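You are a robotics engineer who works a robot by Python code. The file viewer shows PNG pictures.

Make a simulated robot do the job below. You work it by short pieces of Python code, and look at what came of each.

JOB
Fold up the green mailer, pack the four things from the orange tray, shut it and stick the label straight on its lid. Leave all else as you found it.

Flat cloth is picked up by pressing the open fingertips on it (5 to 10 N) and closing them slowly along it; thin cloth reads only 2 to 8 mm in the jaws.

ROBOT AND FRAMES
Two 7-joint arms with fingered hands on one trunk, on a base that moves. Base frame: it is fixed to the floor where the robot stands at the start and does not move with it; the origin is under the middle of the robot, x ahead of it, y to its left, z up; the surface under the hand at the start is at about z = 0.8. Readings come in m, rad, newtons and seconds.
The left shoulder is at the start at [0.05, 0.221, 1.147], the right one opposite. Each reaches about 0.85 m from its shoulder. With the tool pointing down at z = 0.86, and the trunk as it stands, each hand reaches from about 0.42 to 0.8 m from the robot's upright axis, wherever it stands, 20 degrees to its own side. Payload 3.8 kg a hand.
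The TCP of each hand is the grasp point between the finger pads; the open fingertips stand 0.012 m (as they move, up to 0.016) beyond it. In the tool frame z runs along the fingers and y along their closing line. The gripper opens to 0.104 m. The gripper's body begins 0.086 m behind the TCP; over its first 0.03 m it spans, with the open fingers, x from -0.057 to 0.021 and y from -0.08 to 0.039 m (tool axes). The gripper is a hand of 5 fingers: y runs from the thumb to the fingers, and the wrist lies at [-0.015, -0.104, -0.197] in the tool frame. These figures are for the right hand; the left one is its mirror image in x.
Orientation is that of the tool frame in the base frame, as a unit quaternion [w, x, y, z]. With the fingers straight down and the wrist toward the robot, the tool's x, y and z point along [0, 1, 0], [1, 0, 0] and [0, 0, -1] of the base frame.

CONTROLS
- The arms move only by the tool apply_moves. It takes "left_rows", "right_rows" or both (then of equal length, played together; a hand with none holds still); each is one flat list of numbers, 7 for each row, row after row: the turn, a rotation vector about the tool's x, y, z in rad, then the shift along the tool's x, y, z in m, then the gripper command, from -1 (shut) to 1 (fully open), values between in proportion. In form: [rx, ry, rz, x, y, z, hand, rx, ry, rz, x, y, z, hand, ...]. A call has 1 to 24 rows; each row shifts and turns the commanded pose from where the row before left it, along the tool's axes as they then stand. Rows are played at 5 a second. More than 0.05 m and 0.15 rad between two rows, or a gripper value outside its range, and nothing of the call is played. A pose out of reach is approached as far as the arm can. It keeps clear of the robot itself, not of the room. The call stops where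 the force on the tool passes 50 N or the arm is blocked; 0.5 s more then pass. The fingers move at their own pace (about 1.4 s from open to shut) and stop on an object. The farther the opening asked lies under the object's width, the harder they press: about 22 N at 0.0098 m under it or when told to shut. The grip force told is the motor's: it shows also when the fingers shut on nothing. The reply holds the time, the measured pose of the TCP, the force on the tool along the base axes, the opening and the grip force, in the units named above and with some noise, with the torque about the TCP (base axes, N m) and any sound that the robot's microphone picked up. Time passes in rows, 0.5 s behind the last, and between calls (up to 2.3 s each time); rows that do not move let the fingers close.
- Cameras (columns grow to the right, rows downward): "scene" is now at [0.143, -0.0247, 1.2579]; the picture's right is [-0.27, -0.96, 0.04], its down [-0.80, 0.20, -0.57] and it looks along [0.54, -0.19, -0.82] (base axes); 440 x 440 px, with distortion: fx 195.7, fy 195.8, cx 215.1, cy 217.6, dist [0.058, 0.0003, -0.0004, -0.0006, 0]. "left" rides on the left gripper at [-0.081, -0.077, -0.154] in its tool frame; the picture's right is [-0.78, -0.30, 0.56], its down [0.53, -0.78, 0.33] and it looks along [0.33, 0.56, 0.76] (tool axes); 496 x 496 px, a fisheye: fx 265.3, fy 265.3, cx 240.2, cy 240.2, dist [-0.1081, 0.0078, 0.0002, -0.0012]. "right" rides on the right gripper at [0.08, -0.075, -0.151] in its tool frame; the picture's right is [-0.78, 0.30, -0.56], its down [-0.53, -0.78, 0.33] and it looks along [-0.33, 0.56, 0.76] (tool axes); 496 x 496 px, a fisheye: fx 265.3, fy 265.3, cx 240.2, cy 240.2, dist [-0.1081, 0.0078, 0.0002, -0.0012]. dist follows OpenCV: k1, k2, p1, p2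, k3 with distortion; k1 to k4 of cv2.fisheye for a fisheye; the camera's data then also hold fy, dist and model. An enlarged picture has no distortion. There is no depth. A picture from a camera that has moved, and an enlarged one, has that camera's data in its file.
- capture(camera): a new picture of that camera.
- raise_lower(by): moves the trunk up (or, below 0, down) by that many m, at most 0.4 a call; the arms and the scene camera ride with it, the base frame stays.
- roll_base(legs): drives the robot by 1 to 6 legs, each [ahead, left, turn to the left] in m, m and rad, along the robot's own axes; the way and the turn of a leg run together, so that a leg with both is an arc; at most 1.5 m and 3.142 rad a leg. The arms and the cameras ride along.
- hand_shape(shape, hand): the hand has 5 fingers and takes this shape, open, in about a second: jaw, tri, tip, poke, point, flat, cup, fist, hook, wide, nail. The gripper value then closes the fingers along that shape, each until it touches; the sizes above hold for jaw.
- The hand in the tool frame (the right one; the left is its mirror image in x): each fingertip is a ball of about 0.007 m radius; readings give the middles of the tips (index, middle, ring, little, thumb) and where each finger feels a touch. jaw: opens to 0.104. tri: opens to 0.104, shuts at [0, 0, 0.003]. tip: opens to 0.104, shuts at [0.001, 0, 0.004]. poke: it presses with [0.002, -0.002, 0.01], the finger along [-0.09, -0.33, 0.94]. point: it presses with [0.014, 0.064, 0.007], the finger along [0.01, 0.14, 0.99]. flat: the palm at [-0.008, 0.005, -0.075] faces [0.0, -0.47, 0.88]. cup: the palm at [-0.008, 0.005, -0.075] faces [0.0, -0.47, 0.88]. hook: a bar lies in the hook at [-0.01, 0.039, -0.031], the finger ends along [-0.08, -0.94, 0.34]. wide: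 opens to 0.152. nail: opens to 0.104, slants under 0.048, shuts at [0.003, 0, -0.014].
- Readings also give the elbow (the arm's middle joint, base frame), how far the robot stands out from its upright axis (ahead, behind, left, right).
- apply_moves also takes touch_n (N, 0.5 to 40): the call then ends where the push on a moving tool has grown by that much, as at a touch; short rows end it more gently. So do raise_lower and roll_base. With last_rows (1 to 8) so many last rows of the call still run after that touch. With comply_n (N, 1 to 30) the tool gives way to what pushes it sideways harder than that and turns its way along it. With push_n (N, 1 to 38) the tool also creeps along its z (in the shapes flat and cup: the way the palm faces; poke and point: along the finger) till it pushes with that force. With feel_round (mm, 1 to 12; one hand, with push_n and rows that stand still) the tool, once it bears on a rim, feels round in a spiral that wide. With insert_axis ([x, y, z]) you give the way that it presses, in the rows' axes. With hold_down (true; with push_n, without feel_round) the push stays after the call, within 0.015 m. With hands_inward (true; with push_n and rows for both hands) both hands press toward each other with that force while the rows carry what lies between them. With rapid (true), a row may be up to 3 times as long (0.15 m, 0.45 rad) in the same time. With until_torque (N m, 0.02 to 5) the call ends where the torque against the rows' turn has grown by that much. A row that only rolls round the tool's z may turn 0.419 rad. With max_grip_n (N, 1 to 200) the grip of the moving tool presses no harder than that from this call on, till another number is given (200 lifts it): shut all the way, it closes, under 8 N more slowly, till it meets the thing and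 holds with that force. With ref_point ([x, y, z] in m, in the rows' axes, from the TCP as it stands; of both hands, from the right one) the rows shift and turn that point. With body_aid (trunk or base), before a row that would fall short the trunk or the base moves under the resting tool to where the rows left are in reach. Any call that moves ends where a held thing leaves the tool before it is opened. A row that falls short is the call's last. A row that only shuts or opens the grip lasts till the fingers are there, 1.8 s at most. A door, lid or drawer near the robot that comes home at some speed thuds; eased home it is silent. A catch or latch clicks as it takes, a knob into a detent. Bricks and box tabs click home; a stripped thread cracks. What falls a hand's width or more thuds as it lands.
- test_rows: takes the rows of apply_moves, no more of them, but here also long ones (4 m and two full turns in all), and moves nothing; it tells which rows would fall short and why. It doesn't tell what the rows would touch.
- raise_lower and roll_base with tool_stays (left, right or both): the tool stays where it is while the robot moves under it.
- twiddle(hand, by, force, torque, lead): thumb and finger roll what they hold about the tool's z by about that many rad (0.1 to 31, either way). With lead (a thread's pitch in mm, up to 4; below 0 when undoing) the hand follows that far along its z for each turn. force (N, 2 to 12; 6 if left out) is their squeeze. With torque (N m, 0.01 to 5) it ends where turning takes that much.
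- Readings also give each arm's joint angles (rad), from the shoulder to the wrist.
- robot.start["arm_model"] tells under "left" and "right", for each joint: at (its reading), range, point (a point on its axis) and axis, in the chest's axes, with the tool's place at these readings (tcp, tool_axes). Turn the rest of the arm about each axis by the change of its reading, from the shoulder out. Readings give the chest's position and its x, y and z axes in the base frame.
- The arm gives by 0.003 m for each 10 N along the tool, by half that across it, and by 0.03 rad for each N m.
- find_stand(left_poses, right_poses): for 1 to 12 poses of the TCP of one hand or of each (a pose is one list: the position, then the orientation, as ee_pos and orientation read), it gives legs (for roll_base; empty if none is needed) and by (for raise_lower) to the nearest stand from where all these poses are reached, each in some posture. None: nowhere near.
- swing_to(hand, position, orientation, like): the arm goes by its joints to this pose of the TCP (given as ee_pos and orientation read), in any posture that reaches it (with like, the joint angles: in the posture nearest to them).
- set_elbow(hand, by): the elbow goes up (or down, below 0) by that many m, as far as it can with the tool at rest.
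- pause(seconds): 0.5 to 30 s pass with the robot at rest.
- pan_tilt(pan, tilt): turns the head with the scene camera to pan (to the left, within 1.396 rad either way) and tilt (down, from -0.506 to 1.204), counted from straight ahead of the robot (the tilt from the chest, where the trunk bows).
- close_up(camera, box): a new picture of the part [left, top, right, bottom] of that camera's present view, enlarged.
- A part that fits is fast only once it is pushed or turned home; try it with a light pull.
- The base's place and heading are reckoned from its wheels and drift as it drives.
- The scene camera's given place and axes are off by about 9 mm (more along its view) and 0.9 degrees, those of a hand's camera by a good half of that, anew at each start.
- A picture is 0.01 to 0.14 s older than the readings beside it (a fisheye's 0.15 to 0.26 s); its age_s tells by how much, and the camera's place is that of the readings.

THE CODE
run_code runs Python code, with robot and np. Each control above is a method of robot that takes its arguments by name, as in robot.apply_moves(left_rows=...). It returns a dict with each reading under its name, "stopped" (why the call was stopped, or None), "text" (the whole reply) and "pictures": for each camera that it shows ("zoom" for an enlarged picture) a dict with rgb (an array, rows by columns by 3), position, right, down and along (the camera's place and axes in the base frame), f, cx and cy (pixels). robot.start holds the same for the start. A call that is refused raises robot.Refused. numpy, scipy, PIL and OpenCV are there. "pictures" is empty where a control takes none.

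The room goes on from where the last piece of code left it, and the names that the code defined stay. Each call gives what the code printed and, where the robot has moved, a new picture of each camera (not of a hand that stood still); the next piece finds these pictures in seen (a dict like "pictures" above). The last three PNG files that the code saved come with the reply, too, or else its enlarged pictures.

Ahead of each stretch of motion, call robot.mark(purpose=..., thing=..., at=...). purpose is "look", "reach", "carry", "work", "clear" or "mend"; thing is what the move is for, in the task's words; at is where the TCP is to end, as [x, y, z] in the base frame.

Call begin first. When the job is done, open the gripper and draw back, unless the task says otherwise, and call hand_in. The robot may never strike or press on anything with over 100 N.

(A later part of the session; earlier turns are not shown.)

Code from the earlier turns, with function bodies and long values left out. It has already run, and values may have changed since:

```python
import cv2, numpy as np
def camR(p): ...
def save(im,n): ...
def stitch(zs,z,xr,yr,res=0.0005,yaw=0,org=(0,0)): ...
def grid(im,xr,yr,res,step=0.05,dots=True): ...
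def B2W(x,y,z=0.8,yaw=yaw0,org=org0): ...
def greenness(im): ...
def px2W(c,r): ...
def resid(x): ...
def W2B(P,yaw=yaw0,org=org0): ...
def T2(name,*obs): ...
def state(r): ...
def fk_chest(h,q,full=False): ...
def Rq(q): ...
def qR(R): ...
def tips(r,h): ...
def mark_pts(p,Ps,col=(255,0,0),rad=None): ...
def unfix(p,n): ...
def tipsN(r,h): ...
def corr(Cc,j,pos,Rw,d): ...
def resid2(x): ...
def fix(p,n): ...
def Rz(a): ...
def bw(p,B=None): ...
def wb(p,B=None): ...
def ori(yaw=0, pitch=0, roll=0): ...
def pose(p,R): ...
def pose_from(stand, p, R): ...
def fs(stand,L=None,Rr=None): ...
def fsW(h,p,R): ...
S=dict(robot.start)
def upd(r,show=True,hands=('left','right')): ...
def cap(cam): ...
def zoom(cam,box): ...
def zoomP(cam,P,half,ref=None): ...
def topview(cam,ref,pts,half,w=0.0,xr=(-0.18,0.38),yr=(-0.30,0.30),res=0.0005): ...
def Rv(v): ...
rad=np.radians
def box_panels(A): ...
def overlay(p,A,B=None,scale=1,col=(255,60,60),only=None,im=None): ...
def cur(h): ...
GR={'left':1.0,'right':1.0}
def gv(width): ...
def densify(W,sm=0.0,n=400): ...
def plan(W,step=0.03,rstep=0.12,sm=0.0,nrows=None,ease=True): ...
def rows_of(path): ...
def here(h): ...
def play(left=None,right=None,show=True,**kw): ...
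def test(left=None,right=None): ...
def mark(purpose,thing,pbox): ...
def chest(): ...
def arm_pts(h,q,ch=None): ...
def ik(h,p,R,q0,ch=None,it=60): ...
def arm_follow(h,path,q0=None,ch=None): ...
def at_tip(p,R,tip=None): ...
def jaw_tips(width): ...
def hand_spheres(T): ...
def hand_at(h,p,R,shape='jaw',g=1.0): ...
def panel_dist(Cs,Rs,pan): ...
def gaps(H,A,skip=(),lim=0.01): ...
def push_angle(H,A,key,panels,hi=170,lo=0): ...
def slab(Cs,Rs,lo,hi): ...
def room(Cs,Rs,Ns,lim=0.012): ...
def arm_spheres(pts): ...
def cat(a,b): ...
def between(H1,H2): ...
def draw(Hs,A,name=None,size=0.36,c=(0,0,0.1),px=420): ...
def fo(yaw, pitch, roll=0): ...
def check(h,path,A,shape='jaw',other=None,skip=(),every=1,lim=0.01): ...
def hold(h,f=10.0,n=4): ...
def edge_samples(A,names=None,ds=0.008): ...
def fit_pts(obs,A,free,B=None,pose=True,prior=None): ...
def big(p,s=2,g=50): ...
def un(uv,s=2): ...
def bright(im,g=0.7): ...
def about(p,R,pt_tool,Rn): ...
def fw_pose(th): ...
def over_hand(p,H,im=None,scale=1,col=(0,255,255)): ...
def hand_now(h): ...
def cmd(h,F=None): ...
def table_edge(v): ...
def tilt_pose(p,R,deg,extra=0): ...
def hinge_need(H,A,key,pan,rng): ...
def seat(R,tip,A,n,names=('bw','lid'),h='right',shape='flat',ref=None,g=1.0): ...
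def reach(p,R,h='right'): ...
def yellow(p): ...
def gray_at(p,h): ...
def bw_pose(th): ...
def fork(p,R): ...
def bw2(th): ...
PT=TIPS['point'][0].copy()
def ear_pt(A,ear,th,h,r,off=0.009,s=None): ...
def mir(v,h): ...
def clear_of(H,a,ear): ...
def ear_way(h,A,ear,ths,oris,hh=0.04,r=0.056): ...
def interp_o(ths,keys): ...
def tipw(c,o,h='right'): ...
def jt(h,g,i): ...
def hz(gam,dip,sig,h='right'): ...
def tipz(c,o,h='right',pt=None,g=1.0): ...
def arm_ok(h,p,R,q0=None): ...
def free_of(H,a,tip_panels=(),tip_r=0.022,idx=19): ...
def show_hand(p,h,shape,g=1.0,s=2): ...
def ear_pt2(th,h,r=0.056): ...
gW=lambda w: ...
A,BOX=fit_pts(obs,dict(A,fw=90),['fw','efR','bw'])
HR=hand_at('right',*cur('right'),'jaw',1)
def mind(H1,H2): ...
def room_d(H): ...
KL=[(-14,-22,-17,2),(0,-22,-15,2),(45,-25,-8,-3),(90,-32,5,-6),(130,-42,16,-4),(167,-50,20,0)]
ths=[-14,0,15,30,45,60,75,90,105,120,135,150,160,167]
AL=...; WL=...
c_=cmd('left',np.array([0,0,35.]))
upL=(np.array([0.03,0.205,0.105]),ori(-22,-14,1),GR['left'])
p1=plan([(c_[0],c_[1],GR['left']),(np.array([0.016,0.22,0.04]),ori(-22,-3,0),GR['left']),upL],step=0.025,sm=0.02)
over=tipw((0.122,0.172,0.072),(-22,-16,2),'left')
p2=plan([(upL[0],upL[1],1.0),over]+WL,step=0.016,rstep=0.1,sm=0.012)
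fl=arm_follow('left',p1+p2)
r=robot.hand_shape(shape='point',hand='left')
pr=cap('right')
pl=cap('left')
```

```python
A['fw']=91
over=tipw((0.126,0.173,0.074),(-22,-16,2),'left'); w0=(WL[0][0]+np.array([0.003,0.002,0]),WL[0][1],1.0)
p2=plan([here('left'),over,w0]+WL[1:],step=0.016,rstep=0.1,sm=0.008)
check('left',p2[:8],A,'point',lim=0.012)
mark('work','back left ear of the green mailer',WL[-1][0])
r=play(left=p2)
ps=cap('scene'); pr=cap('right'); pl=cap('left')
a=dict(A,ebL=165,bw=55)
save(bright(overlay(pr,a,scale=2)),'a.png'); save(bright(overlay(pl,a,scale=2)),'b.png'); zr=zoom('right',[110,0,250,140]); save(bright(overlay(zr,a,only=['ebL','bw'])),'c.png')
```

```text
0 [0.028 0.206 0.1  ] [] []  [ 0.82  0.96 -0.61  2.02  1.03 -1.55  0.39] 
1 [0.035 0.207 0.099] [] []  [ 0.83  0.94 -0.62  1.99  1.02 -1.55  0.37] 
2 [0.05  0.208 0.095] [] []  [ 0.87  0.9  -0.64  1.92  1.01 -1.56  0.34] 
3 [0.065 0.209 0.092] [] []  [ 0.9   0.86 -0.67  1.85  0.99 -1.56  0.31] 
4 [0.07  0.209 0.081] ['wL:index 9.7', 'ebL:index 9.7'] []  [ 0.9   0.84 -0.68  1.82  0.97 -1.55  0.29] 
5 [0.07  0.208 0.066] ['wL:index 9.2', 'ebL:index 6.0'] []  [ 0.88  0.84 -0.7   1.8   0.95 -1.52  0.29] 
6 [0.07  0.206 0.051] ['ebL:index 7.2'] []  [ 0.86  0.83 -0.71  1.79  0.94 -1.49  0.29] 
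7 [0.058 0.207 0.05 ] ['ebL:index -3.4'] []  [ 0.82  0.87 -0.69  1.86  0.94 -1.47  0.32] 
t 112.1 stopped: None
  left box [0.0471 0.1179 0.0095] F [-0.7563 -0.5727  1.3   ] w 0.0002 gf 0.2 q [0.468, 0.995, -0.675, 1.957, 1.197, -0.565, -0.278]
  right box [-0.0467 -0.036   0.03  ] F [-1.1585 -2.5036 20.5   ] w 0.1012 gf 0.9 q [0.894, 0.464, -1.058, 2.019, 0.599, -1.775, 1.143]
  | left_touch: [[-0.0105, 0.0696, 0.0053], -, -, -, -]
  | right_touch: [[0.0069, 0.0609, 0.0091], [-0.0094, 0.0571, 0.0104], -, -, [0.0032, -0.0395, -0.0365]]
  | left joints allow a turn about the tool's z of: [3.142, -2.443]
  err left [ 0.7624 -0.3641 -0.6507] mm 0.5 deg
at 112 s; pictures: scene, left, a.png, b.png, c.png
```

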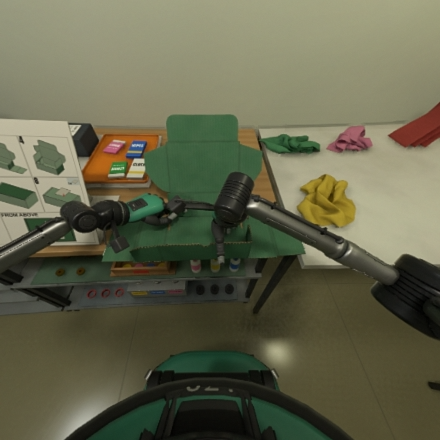

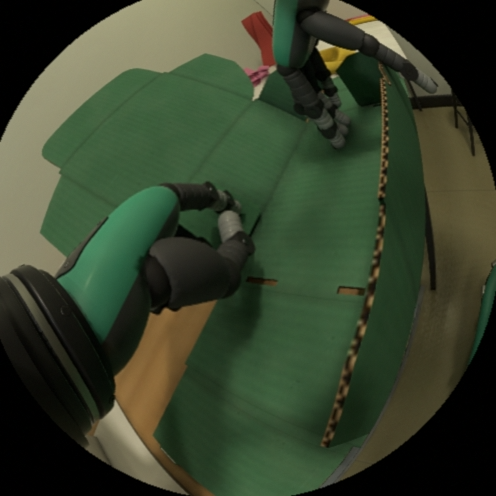

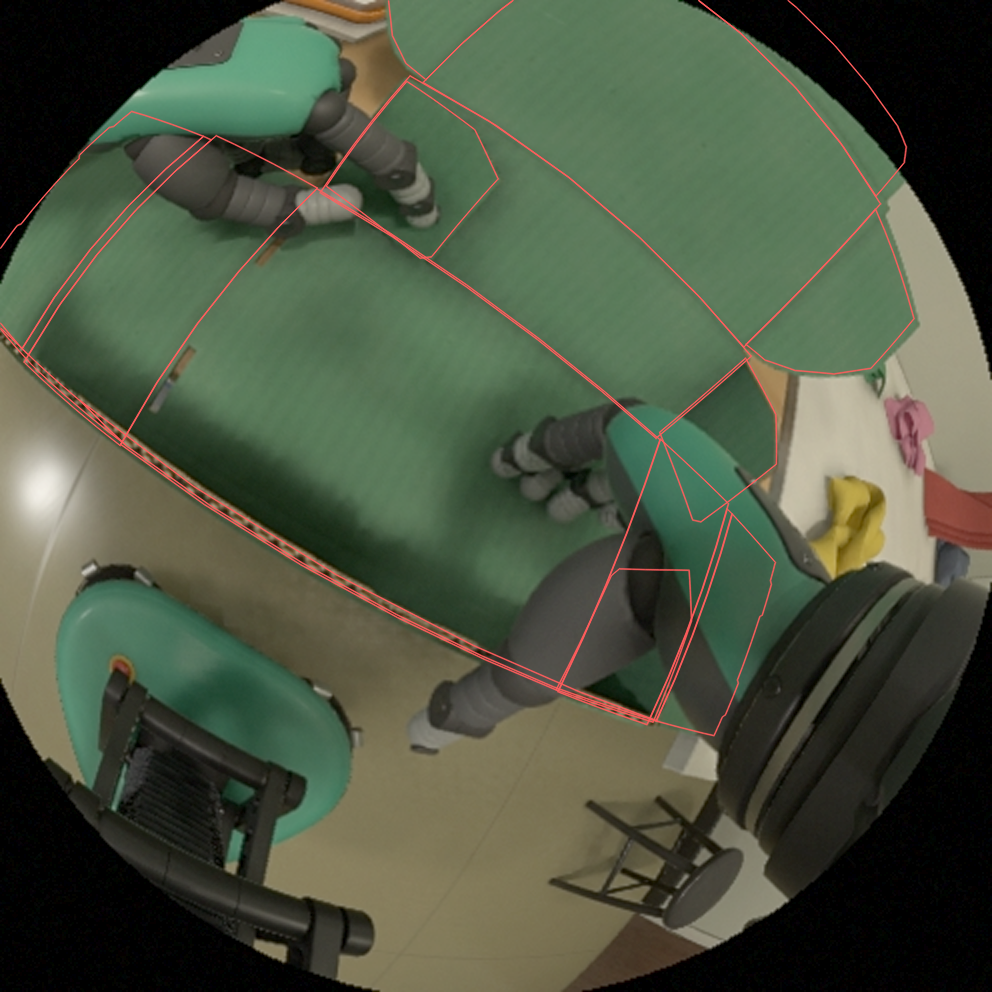

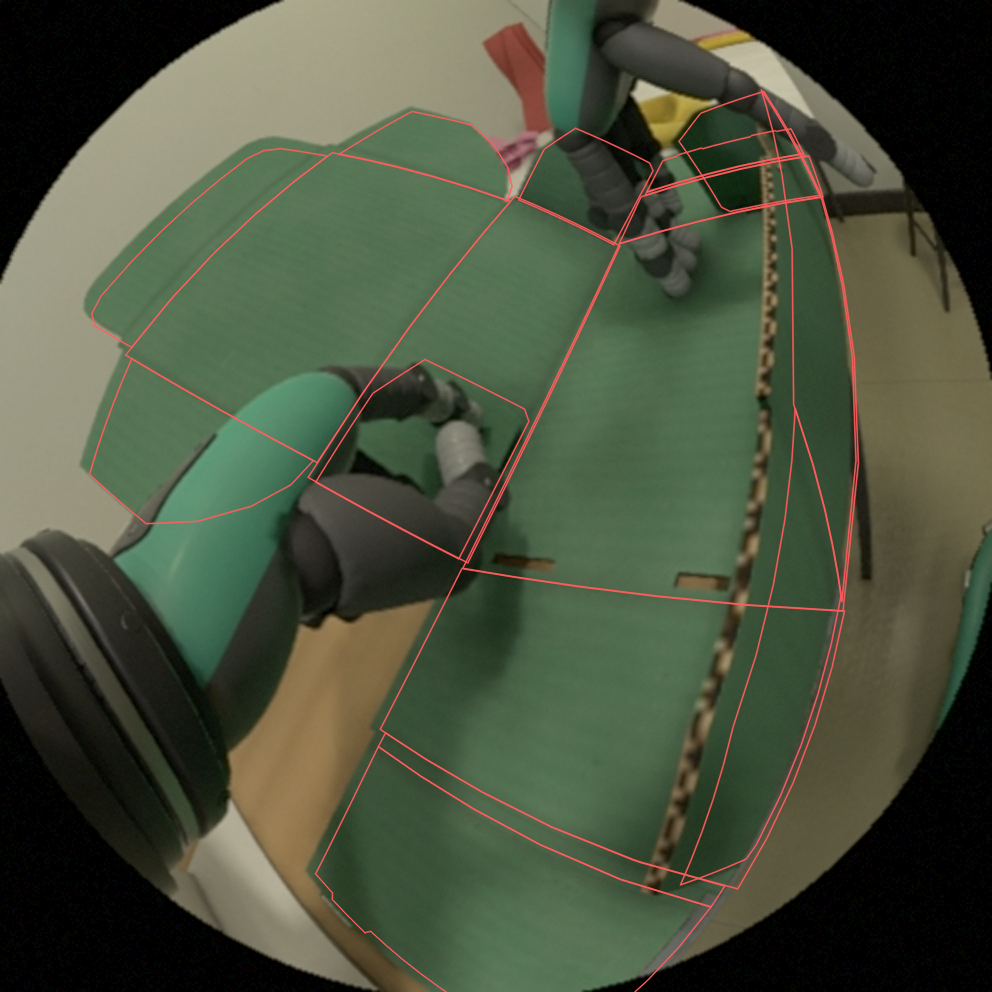

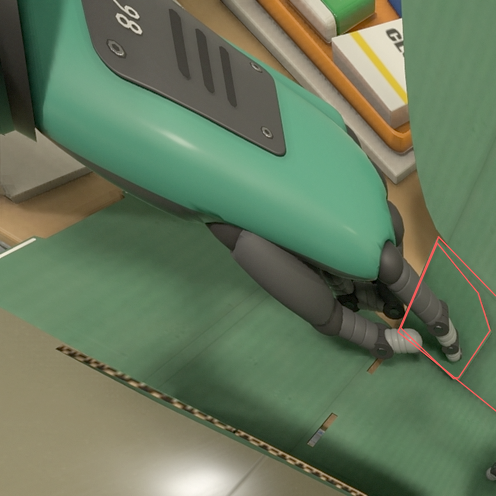

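```python
A.update(bw=54.5,fw=92,ebL=82)
BOX['o']=bw([0.001,0,0])
HR=hand_at('right',*cur('right'),'jaw',1)
KF=[(-16,-68,12,18),(0,-68,12,18),(90,-78,18,2),(168,-90,14,-14)]
ths=[-16,0,15,30,45,60,75,90,105,120,135,150,160,167]
WF=[];AF=[]
for th,o in zip(ths,interp_o(ths,KF)):
    a=dict(A,fw=np.interp(th,[0,30,90,130,167],[92,93,93,91,90]))
    w,aa=ear_way('left',a,'efL',[th],[o],hh=0.034,r=0.056); WF+=w; AF+=aa
for th,w,a in zip(ths,WF,AF):
    H=hand_at('left',w[0],w[1],'point'); print('  ',th,w[0].round(3),gaps(H,a,lim=0.015),room(*H,lim=0.03),between(H,HR))
def e2(th,h,r): return ear_pt(A,'ebL',th,h,r)[0]
Wb=[here('left'),tipw(e2(135,0.032,0.057),(-50,19,2),'left'),tipw(e2(100,0.036,0.06),(-53,17,5),'left'),tipw((0.03,0.148,0.065),(-56,16,8),'left'),tipw((-0.05,0.212,0.06),(-63,13,14),'left'),tipw((-0.10,0.215,0.045),(-67,12,17),'left'),WF[0]]
pb=plan(Wb,step=0.026,rstep=0.1,sm=0.02); check('left',pb,A,'point',lim=0.012)
pf=plan(WF,step=0.016,rstep=0.1,sm=0.01)
fl=arm_follow('left',pb+pf)
for f in fl[::3]: print(f[0].round(2),round(f[1],4),room(*arm_spheres(f[2]),lim=0.03))
test(left=pb+pf[1:])
```

```text
-16 [-0.11   0.232  0.022] ['efL:index -1.0'] [] index-cam 154
   0 [-0.095  0.236  0.021] ['efL:index -2.1'] [] index-cam 155
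   15 [-0.077  0.236  0.019] ['efL:index -2.8'] [] index-cam 155
   30 [-0.061  0.232  0.016] ['efL:index -3.3'] ['bench:index 27.3'] index-cam 155
   45 [-0.046  0.225  0.014] ['efL:index -3.7'] ['bench:index 23.8'] index-cam 153
   60 [-0.033  0.214  0.012] ['efL:index -4.0'] ['bench:index 23.3'] index-cam 150
   75 [-0.024  0.201  0.01 ] ['efL:index -4.1'] ['bench:index 22.9', 'card:palm 29.5'] index-cam 146
   90 [-0.018  0.186  0.008] ['efL:index -4.0'] ['bench:index 22.8', 'card:palm 22.7'] index-index 137
   105 [-0.015  0.172  0.009] ['efL:index -3.7'] ['bench:index 23.5', 'card:wrist 21.0'] index-index 123
   120 [-0.017  0.157  0.01 ] ['efL:index -3.4'] ['bench:index 24.3', 'card:wrist 18.6'] index-index 110
   135 [-0.022  0.144  0.01 ] ['efL:index -2.9', 'ebL:ring 14.6'] ['bench:index 25.0', 'card:wrist 16.2'] index-index 101
   150 [-0.03   0.133  0.011] ['efL:index -2.4', 'ebL:little 5.0'] ['bench:index 25.5', 'card:wrist 12.9'] index-index 96
   160 [-0.037  0.128  0.011] ['fw:thumb 11.5', 'efL:index -1.9', 'ebL:little 3.8'] ['bench:middle 26.8', 'card:wrist 11.4'] index-thumb 89
   167 [-0.043  0.125  0.012] ['fw:thumb 6.3', 'efL:index -1.6', 'ebL:little 6.4'] ['bench:ring 26.4', 'card:wrist 11.5'] index-thumb 85
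0 [0.046 0.118 0.009] ['bw:index 8.7', 'ebL:middle -10.5'] []  [ 0.46  1.   -0.68  1.96  1.19 -0.57 -0.28] 
1 [0.038 0.125 0.017] ['ebL:middle -6.2'] []  [ 0.44  1.04 -0.66  2.01  1.17 -0.56 -0.24] 
2 [0.026 0.141 0.031] ['ebL:thumb 7.6'] []  [ 0.39  1.14 -0.61  2.09  1.17 -0.54 -0.2 ] 
3 [0.021 0.164 0.04 ] ['ebL:index 3.0'] []  [ 0.39  1.24 -0.59  2.11  1.28 -0.52 -0.28] 
4 [0.013 0.188 0.044] ['ebL:index -5.7'] []  [ 0.35  1.35 -0.57  2.13  1.41 -0.46 -0.4 ] 
5 [0.003 0.211 0.046] [] []  [ 0.29  1.48 -0.56  2.15  1.59 -0.37 -0.56] 
6 [-0.016  0.229  0.046] [] []  [ 0.23  1.64 -0.58  2.19  1.85 -0.25 -0.8 ] 
7 [-0.034  0.246  0.046] [] []  [ 0.37  1.75 -0.77  2.22  2.21 -0.2  -1.19] 
8 [-0.053  0.263  0.046] [] []  [ 0.58  1.81 -1.02  2.25  2.46 -0.21 -1.49] 
9 [-0.073  0.277  0.044] [] []  [ 0.75  1.87 -1.22  2.28  2.58 -0.24 -1.7 ] 
10 [-0.098  0.28   0.037] [] []  [ 0.86  1.92 -1.39  2.33  2.65 -0.24 -1.87] 
11 [-0.112  0.269  0.03 ] [] []  [ 0.89  1.93 -1.46  2.37  2.64 -0.2  -1.94] 
12 [-0.111  0.244  0.025] [] []  [ 0.74  1.87 -1.34  2.41  2.57 -0.1  -1.86] 
13 [-0.11   0.232  0.022] [] []  [ 0.62  1.85 -1.22  2.42  2.54 -0.04 -1.82] 
[ 0.46  1.   -0.68  1.96  1.19 -0.57 -0.28] 0.0 []
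[ 0.39  1.24 -0.59  2.11  1.28 -0.52 -0.28] 0.0 []
[ 0.23  1.64 -0.58  2.19  1.85 -0.25 -0.8 ] 0.0001 []
[ 0.75  1.87 -1.22  2.28  2.58 -0.24 -1.7 ] 0.0 []
[ 0.74  1.87 -1.34  2.41  2.57 -0.1  -1.86] 0.0001 []
[ 0.58  1.84 -1.17  2.4   2.54 -0.05 -1.8 ] 0.0001 []
[ 0.37  1.66 -0.82  2.16  2.39 -0.33 -1.58] 0.0001 []
[ 0.45  1.34 -0.72  1.93  2.14 -0.69 -1.34] 0.0 []
[ 0.66  1.09 -0.81  1.77  2.   -1.01 -1.18] 0.0 ['card:forearm 29.2']
[ 0.77  0.96 -0.89  1.7   1.97 -1.22 -1.09] 0.0 ['card:forearm 13.2']
TEST 26 rows: every row is in reach
left fingertips at the last pose, as now bent (base frame): [[0.362, -0.049, 0.831], [0.423, 0.015, 0.861], [0.439, 0.012, 0.863], [0.451, 0.008, 0.864], [0.377, -0.015, 0.849]]
at 112 s; pictures: scene
```

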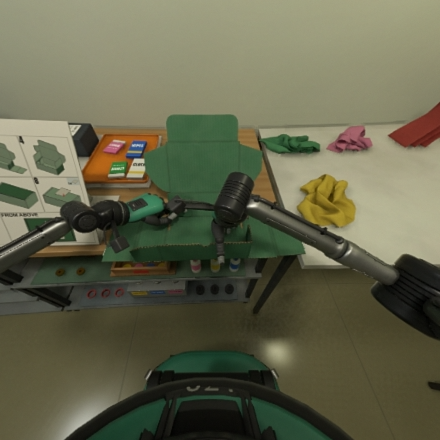

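```python
for KF in ([(-16,-55,4,16),(0,-55,4,16),(90,-68,2,0),(168,-84,-6,-12)],[(-16,-50,6,14),(0,-50,6,14),(90,-62,4,-2),(168,-76,-4,-14)]):
    WF=[];AF=[]
    for th,o in zip(ths,interp_o(ths,KF)):
        a=dict(A,fw=np.interp(th,[0,30,90,130,167],[92,93,93,91,90]))
        w,aa=ear_way('left',a,'efL',[th],[o],hh=0.038,r=0.056); WF+=w; AF+=aa
    for th,w,a in zip(ths,WF,AF):
        H=hand_at('left',w[0],w[1],'point'); print('  ',th,w[0].round(3),gaps(H,a,lim=0.015),[x for x in room(*H,lim=0.045) if 'bench' not in x],between(H,HR),push_angle(H,a,'efL',['efL'],hi=179,lo=-20)[:3])
    Wb=[here('left'),tipw(e2(135,0.032,0.057),(-50,18,2),'left'),tipw(e2(100,0.036,0.06),(-50,15,4),'left'),tipw((0.03,0.148,0.065),(-51,12,7),'left'),tipw((-0.05,0.212,0.06),(-52,8,12),'left'),tipw((-0.10,0.215,0.047),KF[0][1:],'left'),WF[0]]
    pb=plan(Wb,step=0.026,rstep=0.1,sm=0.02); pf=plan(WF,step=0.016,rstep=0.1,sm=0.01)
    fl=arm_follow('left',pb+pf)
    for f in fl[::4]: print(f[0].round(2),round(f[1],4),room(*arm_spheres(f[2]),lim=0.045))
    test(left=pb+pf[1:])
```

```text
-16 [-0.125  0.228  0.035] ['efL:index -1.6'] [] index-cam 144 (np.float64(-14.0), 'efL', np.str_('index'))
   0 [-0.11   0.232  0.034] ['efL:index -2.5'] [] index-cam 145 (np.float64(3.0), 'efL', np.str_('index'))
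   15 [-0.092  0.234  0.033] ['efL:index -2.9'] [] index-cam 145 (np.float64(19.0), 'efL', np.str_('index'))
   30 [-0.075  0.231  0.032] ['efL:index -3.1'] [] palm-cam 144 (np.float64(34.0), 'efL', np.str_('index'))
   45 [-0.06   0.224  0.031] ['efL:index -3.3'] [] palm-cam 140 (np.float64(49.0), 'efL', np.str_('index'))
   60 [-0.047  0.215  0.031] ['efL:index -3.3'] [] palm-cam 135 (np.float64(64.0), 'efL', np.str_('index'))
   75 [-0.037  0.203  0.03 ] ['efL:index -3.2'] [] palm-cam 129 (np.float64(79.0), 'efL', np.str_('index'))
   90 [-0.03   0.189  0.03 ] ['efL:index -3.0'] [] palm-cam 121 (np.float64(93.0), 'efL', np.str_('index'))
   105 [-0.027  0.175  0.032] ['efL:index -2.6'] [] palm-cam 111 (np.float64(108.0), 'efL', np.str_('index'))
   120 [-0.028  0.161  0.034] ['efL:index -2.3'] [] palm-cam 100 (np.float64(123.0), 'efL', np.str_('index'))
   135 [-0.032  0.148  0.036] ['efL:index -1.9'] [] palm-cam 90 (np.float64(137.0), 'efL', np.str_('index'))
   150 [-0.039  0.138  0.037] ['fw:thumb 10.0', 'efL:index -1.4'] [] palm-cam 80 (np.float64(152.0), 'efL', np.str_('index'))
   160 [-0.045  0.132  0.038] ['fw:thumb 3.8', 'efL:index -1.1'] [] palm-cam 74 (np.float64(162.0), 'efL', np.str_('index'))
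   167 [-0.05   0.129  0.039] ['fw:thumb -0.6', 'efL:thumb -1.6'] [] palm-cam 70 (np.float64(180.0), 'efL', np.str_('thumb'))
[ 0.46  1.   -0.68  1.96  1.19 -0.57 -0.28] 0.0 []
[ 0.35  1.35 -0.55  2.17  1.23 -0.54 -0.17] 0.0 []
[ 0.31  1.92 -0.76  2.37  1.14 -0.12  0.03] 0.0001 []
[ 0.85  1.88 -1.36  2.51  0.9  -0.28 -0.  ] 0.0157 []
[ 1.1   1.79 -1.53  2.51  0.85 -0.42  0.05] 0.0005 []
[ 1.09  1.52 -1.35  2.21  1.56 -0.61 -0.54] 0.0 []
[ 1.18  1.2  -1.31  1.98  1.74 -0.93 -0.63] 0.0 []
TEST 26 rows: left hand would fall short: row 10, 11, 12, 13 (row 10: joint 4 at its end (1 is at the shoulder); short by 0.012 m and 0.017 rad; another posture of the arm reaches the last pose; with body_aid the robot looks for a place from which the rows are in reach)
left fingertips at the last pose, as now bent (base frame): [[0.362, -0.049, 0.836], [0.411, 0.006, 0.893], [0.426, 0.005, 0.896], [0.439, 0.002, 0.898], [0.37, -0.021, 0.866]]
   -16 [-0.13   0.225  0.032] ['efL:index -1.8'] [] index-cam 145 (np.float64(-13.0), 'efL', np.str_('index'))
   0 [-0.115  0.23   0.031] ['efL:index -2.7'] [] index-cam 146 (np.float64(3.0), 'efL', np.str_('index'))
   15 [-0.098  0.231  0.031] ['efL:index -3.1'] [] index-cam 146 (np.float64(19.0), 'efL', np.str_('index'))
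   30 [-0.081  0.228  0.03 ] ['efL:index -3.3'] [] index-cam 145 (np.float64(34.0), 'efL', np.str_('index'))
   45 [-0.066  0.222  0.029] ['efL:index -3.4'] [] palm-cam 142 (np.float64(49.0), 'efL', np.str_('index'))
   60 [-0.053  0.212  0.028] ['efL:index -3.4'] [] palm-cam 137 (np.float64(64.0), 'efL', np.str_('index'))
   75 [-0.043  0.2    0.027] ['efL:index -3.3'] [] palm-cam 130 (np.float64(79.0), 'efL', np.str_('index'))
   90 [-0.037  0.187  0.027] ['efL:index -3.0'] [] palm-cam 123 (np.float64(94.0), 'efL', np.str_('index'))
   105 [-0.035  0.173  0.029] ['efL:index -2.6'] [] palm-cam 113 (np.float64(108.0), 'efL', np.str_('index'))
   120 [-0.036  0.16   0.031] ['efL:index -2.2'] [] palm-cam 103 (np.float64(123.0), 'efL', np.str_('index'))
   135 [-0.04   0.147  0.033] ['fw:thumb 14.6', 'efL:index -1.7'] [] palm-cam 92 (np.float64(137.0), 'efL', np.str_('index'))
   150 [-0.048  0.137  0.035] ['fw:thumb 4.1', 'efL:index -1.2'] [] palm-cam 83 (np.float64(152.0), 'efL', np.str_('index'))
   160 [-0.054  0.132  0.036] ['fw:thumb -2.2', 'efL:thumb -3.2'] [] palm-cam 78 (np.float64(180.0), 'efL', np.str_('thumb'))
   167 [-0.059  0.129  0.036] ['fw:thumb -6.9', 'efL:thumb -7.8'] [] palm-cam 74 (np.float64(180.0), 'efL', np.str_('thumb'))
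[ 0.46  1.   -0.68  1.96  1.19 -0.57 -0.28] 0.0 []
[ 0.36  1.32 -0.56  2.17  1.22 -0.55 -0.16] 0.0 []
[ 0.28  1.87 -0.7   2.35  1.18 -0.15 -0.  ] 0.0001 []
[ 0.86  1.97 -1.42  2.51  0.88 -0.17  0.07] 0.0141 []
[ 1.4   1.83 -1.89  2.51  0.82 -0.39  0.07] 0.0176 []
[ 1.44  1.63 -1.77  2.31  1.36 -0.49 -0.3 ] 0.0 []
[ 1.48  1.33 -1.71  2.07  1.76 -0.68 -0.54] 0.0 []
[ 1.52  1.13 -1.7   1.98  1.89 -0.92 -0.55] 0.0002 []
TEST 27 rows: left hand would fall short: row 11, 12 (row 11: joint 4 at its end (1 is at the shoulder); short by 0.021 m and 0.017 rad; another posture of the arm reaches the last pose; with body_aid the robot looks for a place from which the rows are in reach)
left fingertips at the last pose, as now bent (base frame): [[0.361, -0.049, 0.836], [0.404, 0.014, 0.89], [0.42, 0.015, 0.892], [0.432, 0.014, 0.893], [0.366, -0.019, 0.865]]
at 112 s; pictures: scene
```

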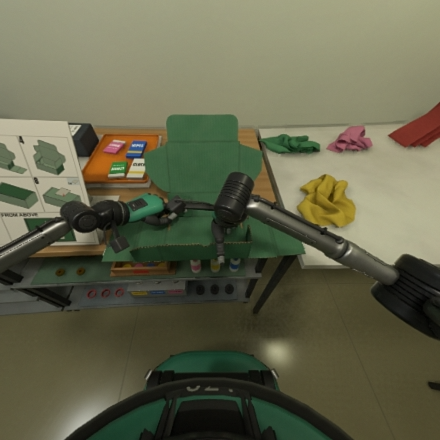

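```python
KF=[(-16,-74,14,12),(0,-74,14,12),(90,-82,8,0),(168,-92,-3,-12)]
WF=[];AF=[]
for th,o in zip(ths,interp_o(ths,KF)):
    a=dict(A,fw=np.interp(th,[0,30,90,130,167],[92,93,93,91,90]))
    w,aa=ear_way('left',a,'efL',[th],[o],hh=0.038,r=0.056); WF+=w; AF+=aa
for th,w,a in zip(ths,WF,AF):
    H=hand_at('left',w[0],w[1],'point'); print('  ',th,w[0].round(3),gaps(H,a,lim=0.015),[x for x in room(*H,lim=0.045) if 'bench' not in x],between(H,HR),push_angle(H,a,'efL',['efL'],hi=179,lo=-20)[:3])
Wb=[here('left'),tipw(e2(135,0.032,0.057),(-51,19,2),'left'),tipw(e2(100,0.036,0.06),(-55,18,4),'left'),tipw((0.03,0.148,0.065),(-59,17,6),'left'),tipw((-0.05,0.212,0.06),(-68,15,10),'left'),tipw((-0.10,0.215,0.047),KF[0][1:],'left'),WF[0]]
pb=plan(Wb,step=0.026,rstep=0.1,sm=0.02); pf=plan(WF,step=0.016,rstep=0.1,sm=0.01)
check('left',pb,A,'point',lim=0.012,every=2)
fl=arm_follow('left',pb+pf)
for f in fl[::3]: print(f[0].round(2),round(f[1],4),room(*arm_spheres(f[2]),lim=0.045))
test(left=pb+pf[1:])
```

```text
-16 [-0.102  0.232  0.022] ['efL:index -0.2'] [] index-cam 153 (np.float64(-15.0), 'efL', np.str_('index'))
   0 [-0.087  0.236  0.022] ['efL:index -1.3'] [] index-cam 154 (np.float64(2.0), 'efL', np.str_('index'))
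   15 [-0.07   0.237  0.022] ['efL:index -2.1'] [] index-cam 154 (np.float64(18.0), 'efL', np.str_('index'))
   30 [-0.054  0.233  0.022] ['efL:index -2.8'] [] index-cam 152 (np.float64(33.0), 'efL', np.str_('index'))
   45 [-0.04   0.226  0.022] ['efL:index -3.2'] ['card:little 41.5'] index-cam 149 (np.float64(49.0), 'efL', np.str_('index'))
   60 [-0.028  0.216  0.022] ['efL:index -3.5'] ['card:palm 35.7'] index-cam 145 (np.float64(64.0), 'efL', np.str_('index'))
   75 [-0.019  0.203  0.022] ['efL:index -3.6'] ['card:palm 29.1'] index-cam 140 (np.float64(79.0), 'efL', np.str_('index'))
   90 [-0.013  0.189  0.023] ['efL:index -3.5'] ['card:wrist 30.6'] index-cam 134 (np.float64(94.0), 'efL', np.str_('index'))
   105 [-0.012  0.174  0.025] ['efL:index -3.2'] ['card:wrist 32.7'] palm-cam 123 (np.float64(109.0), 'efL', np.str_('index'))
   120 [-0.014  0.16   0.028] ['efL:index -2.9'] ['card:wrist 37.5'] index-index 110 (np.float64(123.0), 'efL', np.str_('index'))
   135 [-0.019  0.147  0.031] ['efL:index -2.5', 'ebL:little 11.5'] ['card:wrist 43.1'] palm-cam 98 (np.float64(138.0), 'efL', np.str_('index'))
   150 [-0.028  0.136  0.033] ['efL:index -2.0', 'ebL:little 8.0'] [] palm-cam 87 (np.float64(152.0), 'efL', np.str_('index'))
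   160 [-0.035  0.131  0.035] ['fw:thumb 11.5', 'efL:index -1.6', 'ebL:little 12.3'] [] palm-cam 80 (np.float64(162.0), 'efL', np.str_('index'))
   167 [-0.04   0.128  0.036] ['fw:thumb 6.5', 'efL:index -1.4'] [] palm-cam 76 (np.float64(169.0), 'efL', np.str_('index'))
0 [0.046 0.118 0.009] ['bw:index 8.7', 'ebL:middle -10.5'] []  [ 0.46  1.   -0.68  1.96  1.19 -0.57 -0.28] 
2 [0.027 0.142 0.03 ] ['ebL:thumb 6.7'] []  [ 0.41  1.14 -0.62  2.07  1.23 -0.54 -0.26] 
4 [0.016 0.188 0.043] ['ebL:index -6.5'] []  [ 0.36  1.33 -0.58  2.07  1.6  -0.49 -0.6 ] 
6 [-0.011  0.228  0.044] [] []  [ 0.18  1.57 -0.49  2.1   2.12 -0.38 -1.1 ] 
8 [-0.046  0.263  0.043] [] []  [ 0.34  1.78 -0.77  2.13  2.74 -0.37 -1.76] 
10 [-0.09   0.28   0.035] [] []  [ 0.57  1.87 -1.09  2.19  2.86 -0.44 -2.03] 
12 [-0.103  0.244  0.024] [] []  [ 0.5   1.83 -1.05  2.27  2.77 -0.33 -1.99] 
[ 0.46  1.   -0.68  1.96  1.19 -0.57 -0.28] 0.0 []
[ 0.4   1.24 -0.61  2.07  1.41 -0.51 -0.42] 0.0001 []
[ 0.18  1.57 -0.49  2.1   2.12 -0.38 -1.1 ] 0.0001 []
[ 0.45  1.84 -0.93  2.15  2.86 -0.41 -1.94] 0.0 []
[ 0.5   1.83 -1.05  2.27  2.77 -0.33 -1.99] 0.0001 []
[ 0.43  1.79 -0.96  2.26  2.69 -0.31 -1.89] 0.0 []
[ 0.23  1.55 -0.55  2.07  2.19 -0.6  -1.37] 0.0001 []
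[ 0.48  1.19 -0.58  1.9   1.83 -1.   -1.08] 0.0 []
[ 0.72  0.97 -0.72  1.81  1.68 -1.27 -0.91] 0.0 ['card:forearm 42.4']
[ 0.83  0.86 -0.81  1.81  1.63 -1.44 -0.78] 0.0 []
TEST 26 rows: every row is in reach
left fingertips at the last pose, as now bent (base frame): [[0.363, -0.049, 0.835], [0.419, 0.002, 0.89], [0.435, -0.002, 0.892], [0.447, -0.007, 0.894], [0.375, -0.021, 0.864]]
at 112 s; pictures: scene
```

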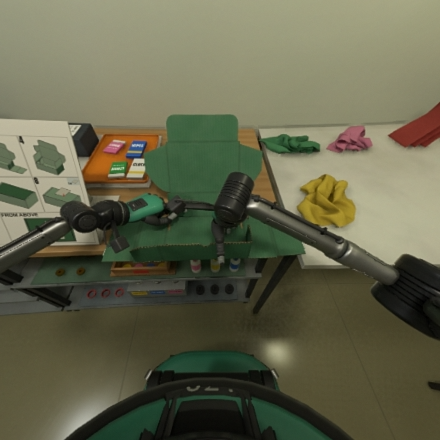

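```python
mark('reach','front left ear of the green mailer',WF[0][0])
r=play(left=pb)
if not r['stopped']:
    pf=plan([here('left')]+WF[1:],step=0.016,rstep=0.1,sm=0.01)
    mark('work','front left ear of the green mailer',WF[-1][0])
    r=play(left=pf)
ps=cap('scene'); pr=cap('right'); pl=cap('left')
a=dict(A,efL=167,fw=90)
save(bright(overlay(pr,a,scale=2)),'a.png'); save(bright(overlay(pl,a,scale=2)),'b.png'); z=zoom('scene',[110,160,230,280]); save(overlay(z,a),'c.png')
```

```text
t 115.2 stopped: None
  left box [-0.1014  0.2336  0.0226] F [-0.0597 -0.7592  0.6   ] w 0.0961 gf 0.0 q [0.63, 1.78, -1.154, 2.278, 2.574, -0.321, -1.806]
  right box [-0.0478 -0.036   0.0299] F [-0.8437 -2.1859 18.3   ] w 0.1012 gf 0.4 q [0.892, 0.464, -1.058, 2.019, 0.599, -1.775, 1.143]
  | right_touch: [[0.0069, 0.0615, 0.0087], [-0.0091, 0.0567, 0.0102], -, -, [0.0027, -0.04, -0.0366]]
  | left joints allow a turn about the tool's z of: [2.967, -0.873]
  err left [0.8368 1.8095 0.3671] mm 0.2 deg
t 118.9 stopped: None
  left box [-0.0418  0.1253  0.0355] F [ 1.3582  0.3541 -1.1   ] w 0.0 gf 0.0 q [1.005, 0.944, -1.051, 1.817, 1.733, -1.304, -0.794]
  right box [-0.0481 -0.0363  0.0299] F [-0.2463 -1.4558 17.2   ] w 0.1012 gf 0.3 q [0.888, 0.468, -1.059, 2.021, 0.595, -1.77, 1.143]
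  | left_touch: [[-0.0197, 0.0675, 0.0015], -, -, -, -]
  | right_touch: [[0.007, 0.0598, 0.0092], [-0.0088, 0.0566, 0.0093], -, -, [0.0035, -0.0403, -0.0374]]
  | left joints allow a turn about the tool's z of: [2.443, -3.316]
  err left [-1.6828 -2.4154 -0.0362] mm 0.4 deg
at 119 s; pictures: scene, left, a.png, b.png, c.png
```

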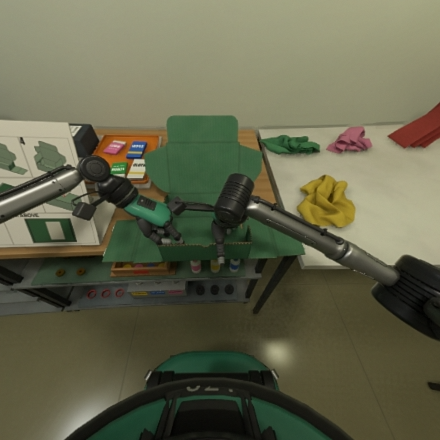

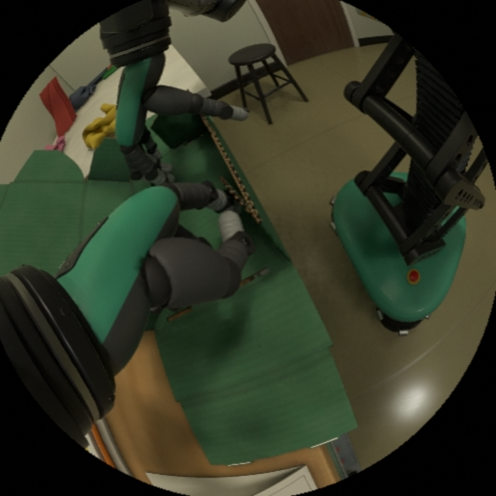

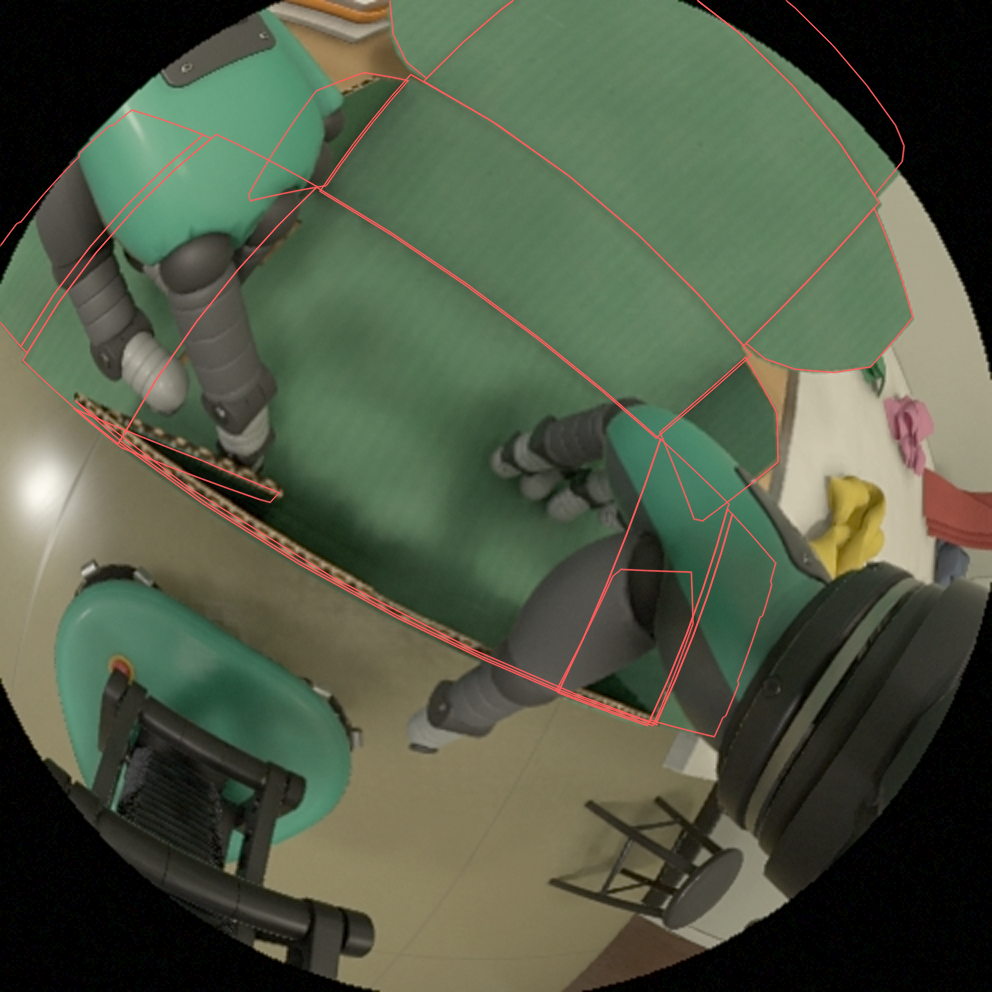

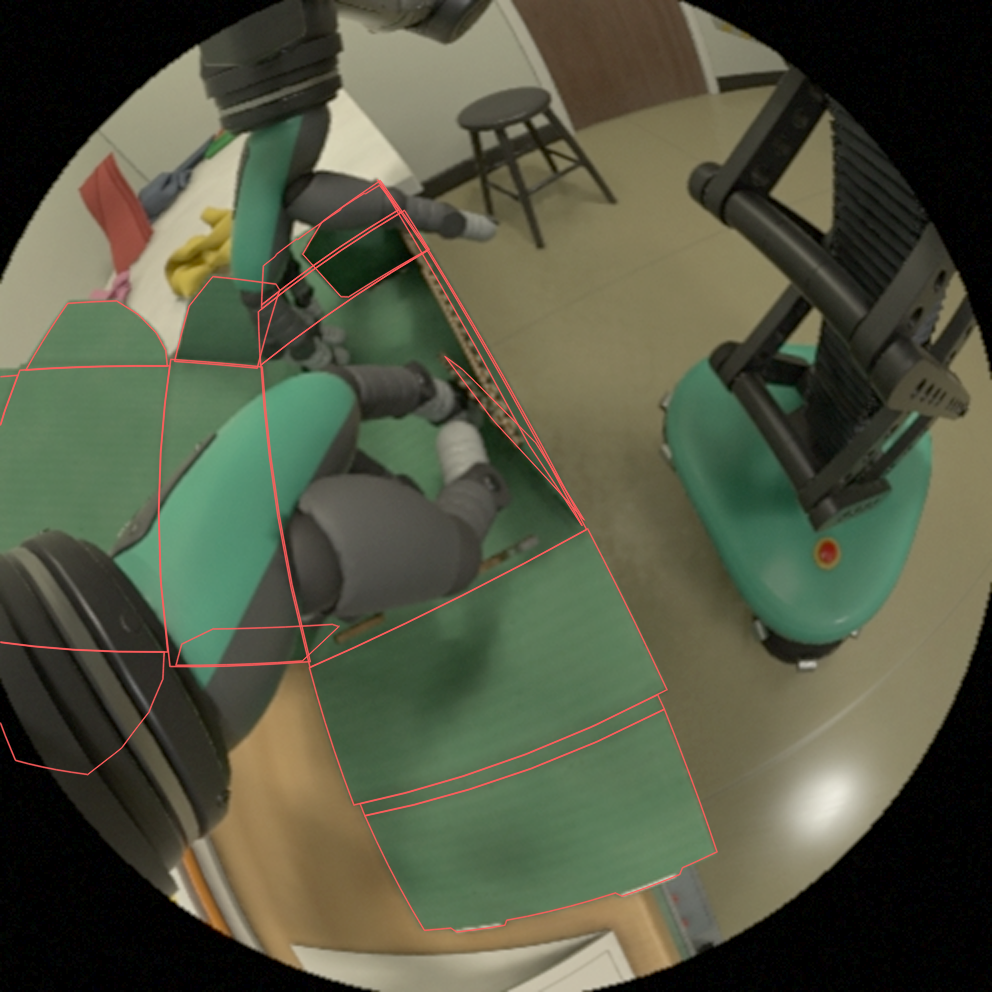

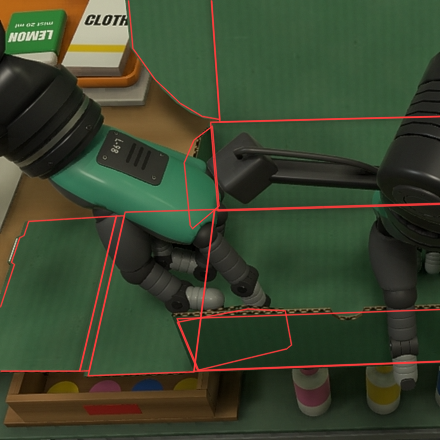

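```python
A.update(fw=91,efL=85,ebL=81,bw=54.5)
def side_way(h,keys,wd):
    sg=1 if h=='left' else -1; W=[]
    for u,r_,psi,gam,dip,sig in keys:
        c=(u,sg*(0.1165+r_*np.cos(rad(psi))),r_*np.sin(rad(psi)))
        W.append(tipz(c,(gam,dip,sig),h,pt=jaw_tips(wd)[0],g=gv(wd)))
    return W
def chain(A,h,al,be):
    n='L' if h=='left' else 'R'; a=dict(A); a['o'+n]=al; a['s'+n]=be*0.55; a['i'+n]=be*0.45; return a
def rest_on(H,A,h,ratio=0.0,hi=135):
    n='L' if h=='left' else 'R'
    for t in np.arange(hi,-1,-1.0):
        al=min(t,91); be=ratio*al+max(t-91,0)*3; B=box_panels(chain(A,h,al,be))
        for pn in ('o'+n,'s'+n,'i'+n):
            d,X=panel_dist(H[0],H[1],B[pn]); i=d.argmin()
            if d[i]<0: return al,round(be),pn,str(H[2][i]),round(float(X[i][0]),3),round(abs(float(X[i][1]))-0.1925,3)
    return None
keys=[(-0.105,0.119,-10,50,10,35),(-0.057,0.117,-9,50,10,35),(-0.056,0.117,10,54,12,42),(-0.054,0.117,30,60,16,55),(-0.048,0.117,50,68,22,68),(-0.040,0.117,70,74,27,80),(-0.033,0.117,90,78,32,86),(-0.028,0.116,108,80,37,90)]
WS=side_way('left',keys,0.07)
q=np.array(S['left_joint angles'])
for k,w in zip(keys,WS):
    H=hand_at('left',w[0],w[1],'jaw',w[2]); q,e=ik('left',w[0],w[1],q,it=200); pts=arm_pts('left',q)[2]
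    print(k[:3],w[0].round(3),rest_on(H,A,'left',hi=118),rest_on(H,A,'left',0.5,hi=105),gaps(H,A,skip=('oL','sL','iL')),room(*H,lim=0.03),room(*arm_spheres(pts),lim=0.03),q.round(2),round(e,3))
test(left=plan([here('left'),(np.array([-0.08,0.25,0.06]),ori(-70,25,20),1.0)]+WS,step=0.03))
```

```text
(-0.105, 0.119, -10) [-0.134  0.22  -0.049] None None [] [] [] [-0.65  0.19  0.16  1.71  2.86 -0.92 -1.7 ] 0.0
(-0.057, 0.117, -9) [-0.086  0.219 -0.046] (np.float64(1.0), 0, 'iL', 'index', -0.072, 0.07) (np.float64(1.0), 0, 'iL', 'index', -0.072, 0.07) [] ['bench:ring 3.1'] [] [-0.52  0.21  0.14  1.68  2.85 -0.84 -1.67] 0.0
(-0.056, 0.117, 10) [-0.084  0.224 -0.011] (np.float64(17.0), 0, 'iL', 'index', -0.072, 0.078) (np.float64(14.0), 7, 'iL', 'index', -0.059, 0.057) [] ['bench:ring -3.0', 'card:little 22.6'] [] [-0.55  0.31  0.17  1.77  2.82 -0.85 -1.65] 0.0
(-0.054, 0.117, 30) [-0.077  0.22   0.023] (np.float64(35.0), 0, 'iL', 'index', -0.056, 0.058) (np.float64(30.0), 15, 'iL', 'index', -0.051, 0.037) [] [] [] [-0.51  0.45  0.19  1.81  2.74 -0.92 -1.67] 0.0
(-0.048, 0.117, 50) [-0.064  0.205  0.053] (np.float64(55.0), 0, 'iL', 'index', -0.046, 0.038) (np.float64(48.0), 24, 'iL', 'index', -0.046, 0.038) [] [] [] [-0.4   0.63  0.16  1.82  2.65 -0.99 -1.66] 0.0
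(-0.04, 0.117, 70) [-0.047  0.177  0.074] (np.float64(75.0), 0, 'iL', 'index', -0.038, 0.039) (np.float64(65.0), 32, 'iL', 'index', -0.038, 0.04) [] [] [] [-0.21  0.74  0.05  1.8   2.56 -1.06 -1.67] 0.0
(-0.033, 0.117, 90) [-0.035  0.142  0.083] (91, 15, 'iL', 'index', -0.032, 0.039) (np.float64(82.0), 41, 'iL', 'index', -0.032, 0.043) [] [] [] [-0.03  0.8  -0.09  1.81  2.47 -1.05 -1.63] 0.0
(-0.028, 0.116, 108) [-0.027  0.109  0.079] (91, 60, 'iL', 'index', -0.027, 0.051) (91, 60, 'iL', 'index', -0.027, 0.051) ['efL:thumb 7.5'] [] [] [ 0.12  0.81 -0.24  1.81  2.36 -1.02 -1.59] 0.0
TEST 35 rows: left hand would fall short: row 8, 9, 10, 11, 12, 13, 14, 15, 16, 17, 18, 19, 20, 21, 22, 23, 24 (row 8: joint 3, 5 at its end (1 is at the shoulder); short by 0.013 m and 0.157 rad; another posture of the arm reaches the last pose; with body_aid the robot looks for a place from which the rows are in reach)
left fingertips at the last pose, as now bent (base frame): [[0.386, -0.052, 0.929], [0.423, 0.031, 0.907], [0.439, 0.035, 0.909], [0.451, 0.036, 0.911], [0.388, -0.011, 0.919]]
at 119 s; pictures: scene
```

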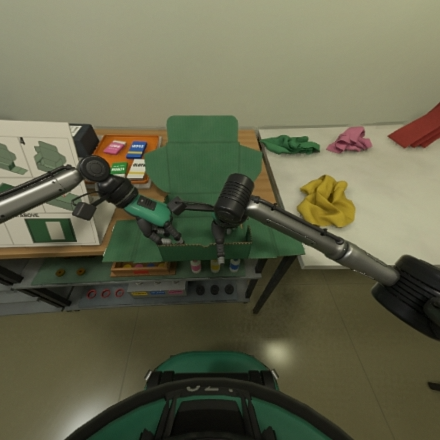

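```python
print('shoulder',arm_pts('left',S['left_joint angles'])[2][1].round(3), 'elbow',wb(S['left_elbow']).round(3))
def e3(th,h,r=0.056): return ear_pt(A,'efL',th,h,r)[0]
back=[here('left'),tipw(e3(135,0.04),(-90,4,-6),'left'),tipw(e3(100,0.043),(-88,12,4),'left'),tipw((-0.03,0.16,0.05),(-86,24,14),'left')]
for g0,s0,d0 in ((72,15,14),(62,15,14),(62,0,18),(80,10,14),(50,10,20)):
    keys=[(-0.105,0.119,-10,g0,d0,s0),(-0.057,0.117,-9,g0,d0,s0),(-0.057,0.117,10,g0+1,d0+1,s0+5),(-0.056,0.117,30,0.7*g0+24,19,40),(-0.050,0.117,50,0.4*g0+47,23,62),(-0.040,0.117,70,78,27,78),(-0.033,0.117,90,80,32,86),(-0.028,0.116,108,81,37,90)]
    WS=side_way('left',keys,0.07)
    via=tipz((-0.10,0.23,0.05),((g0+86)/2,32,38),'left')
    pre=(WS[0][0]+np.array([-0.03,0,0.012]),WS[0][1],1.0)
    p1=plan(back+[via,pre],step=0.03,sm=0.02); p2=plan([pre]+WS,step=0.02)
    print((g0,s0,d0)); r=test(left=p1+p2[1:])
    fl=arm_follow('left',p1+p2); print('   ',fl[len(p1)][0].round(2),fl[-1][0].round(2),round(max(f[1] for f in fl),3))
    print('   ',[room(*hand_at('left',w[0],w[1],'jaw',w[2]),lim=0.02) for w in WS])
```

```text
shoulder [-0.397  0.224  0.349] elbow [-0.231  0.437  0.236]
(72, 15, 14)
TEST 42 rows: every row is in reach
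left fingertips at the last pose, as now bent (base frame): [[0.386, -0.052, 0.929], [0.424, 0.031, 0.907], [0.44, 0.034, 0.909], [0.452, 0.035, 0.912], [0.389, -0.011, 0.92]]
    [-0.88  0.57  0.19  1.91  2.86 -0.78 -1.27] [ 0.14  0.8  -0.24  1.79  2.35 -1.05 -1.58] 0.0
    [[], ['bench:middle 0.3'], ['bench:ring -2.7', 'card:ring 18.2'], [], [], [], [], []]
(62, 15, 14)
TEST 44 rows: every row is in reach
left fingertips at the last pose, as now bent (base frame): [[0.386, -0.051, 0.929], [0.424, 0.031, 0.907], [0.44, 0.034, 0.909], [0.452, 0.036, 0.911], [0.389, -0.01, 0.919]]
    [-0.91  0.39  0.19  1.98  2.86 -0.68 -1.35] [ 0.14  0.79 -0.23  1.79  2.34 -1.05 -1.58] 0.0
    [[], ['bench:middle 3.8'], ['bench:ring 2.6'], [], [], [], [], []]
(62, 0, 18)
TEST 47 rows: every row is in reach
left fingertips at the last pose, as now bent (base frame): [[0.386, -0.051, 0.929], [0.424, 0.031, 0.907], [0.44, 0.034, 0.909], [0.452, 0.035, 0.911], [0.389, -0.01, 0.919]]
    [-1.06  0.46  0.22  2.19  2.86 -0.38 -1.15] [ 0.13  0.77 -0.21  1.79  2.31 -1.07 -1.56] 0.0
    [[], ['bench:middle 8.2'], ['bench:middle 10.2'], [], [], [], [], []]
(80, 10, 14)
TEST 42 rows: every row is in reach
left fingertips at the last pose, as now bent (base frame): [[0.386, -0.051, 0.929], [0.424, 0.031, 0.907], [0.44, 0.034, 0.909], [0.453, 0.035, 0.911], [0.389, -0.01, 0.919]]
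    [-0.88  0.71  0.2   1.9   2.86 -0.79 -1.14] [ 0.14  0.79 -0.23  1.79  2.34 -1.05 -1.58] 0.0
    [[], ['bench:middle -2.3'], ['bench:ring -4.1', 'card:ring 14.6'], [], [], [], [], []]
(50, 10, 20)
TEST 46 rows: every row is in reach
left fingertips at the last pose, as now bent (base frame): [[0.386, -0.051, 0.929], [0.424, 0.031, 0.907], [0.44, 0.034, 0.909], [0.452, 0.035, 0.911], [0.389, -0.011, 0.919]]
    [-1.02  0.2   0.17  2.18  2.86 -0.4  -1.44] [ 0.14  0.81 -0.25  1.79  2.36 -1.04 -1.59] 0.0
    [[], ['bench:middle 10.3'], ['bench:middle 12.7'], [], [], [], [], []]
at 119 s; pictures: scene
```

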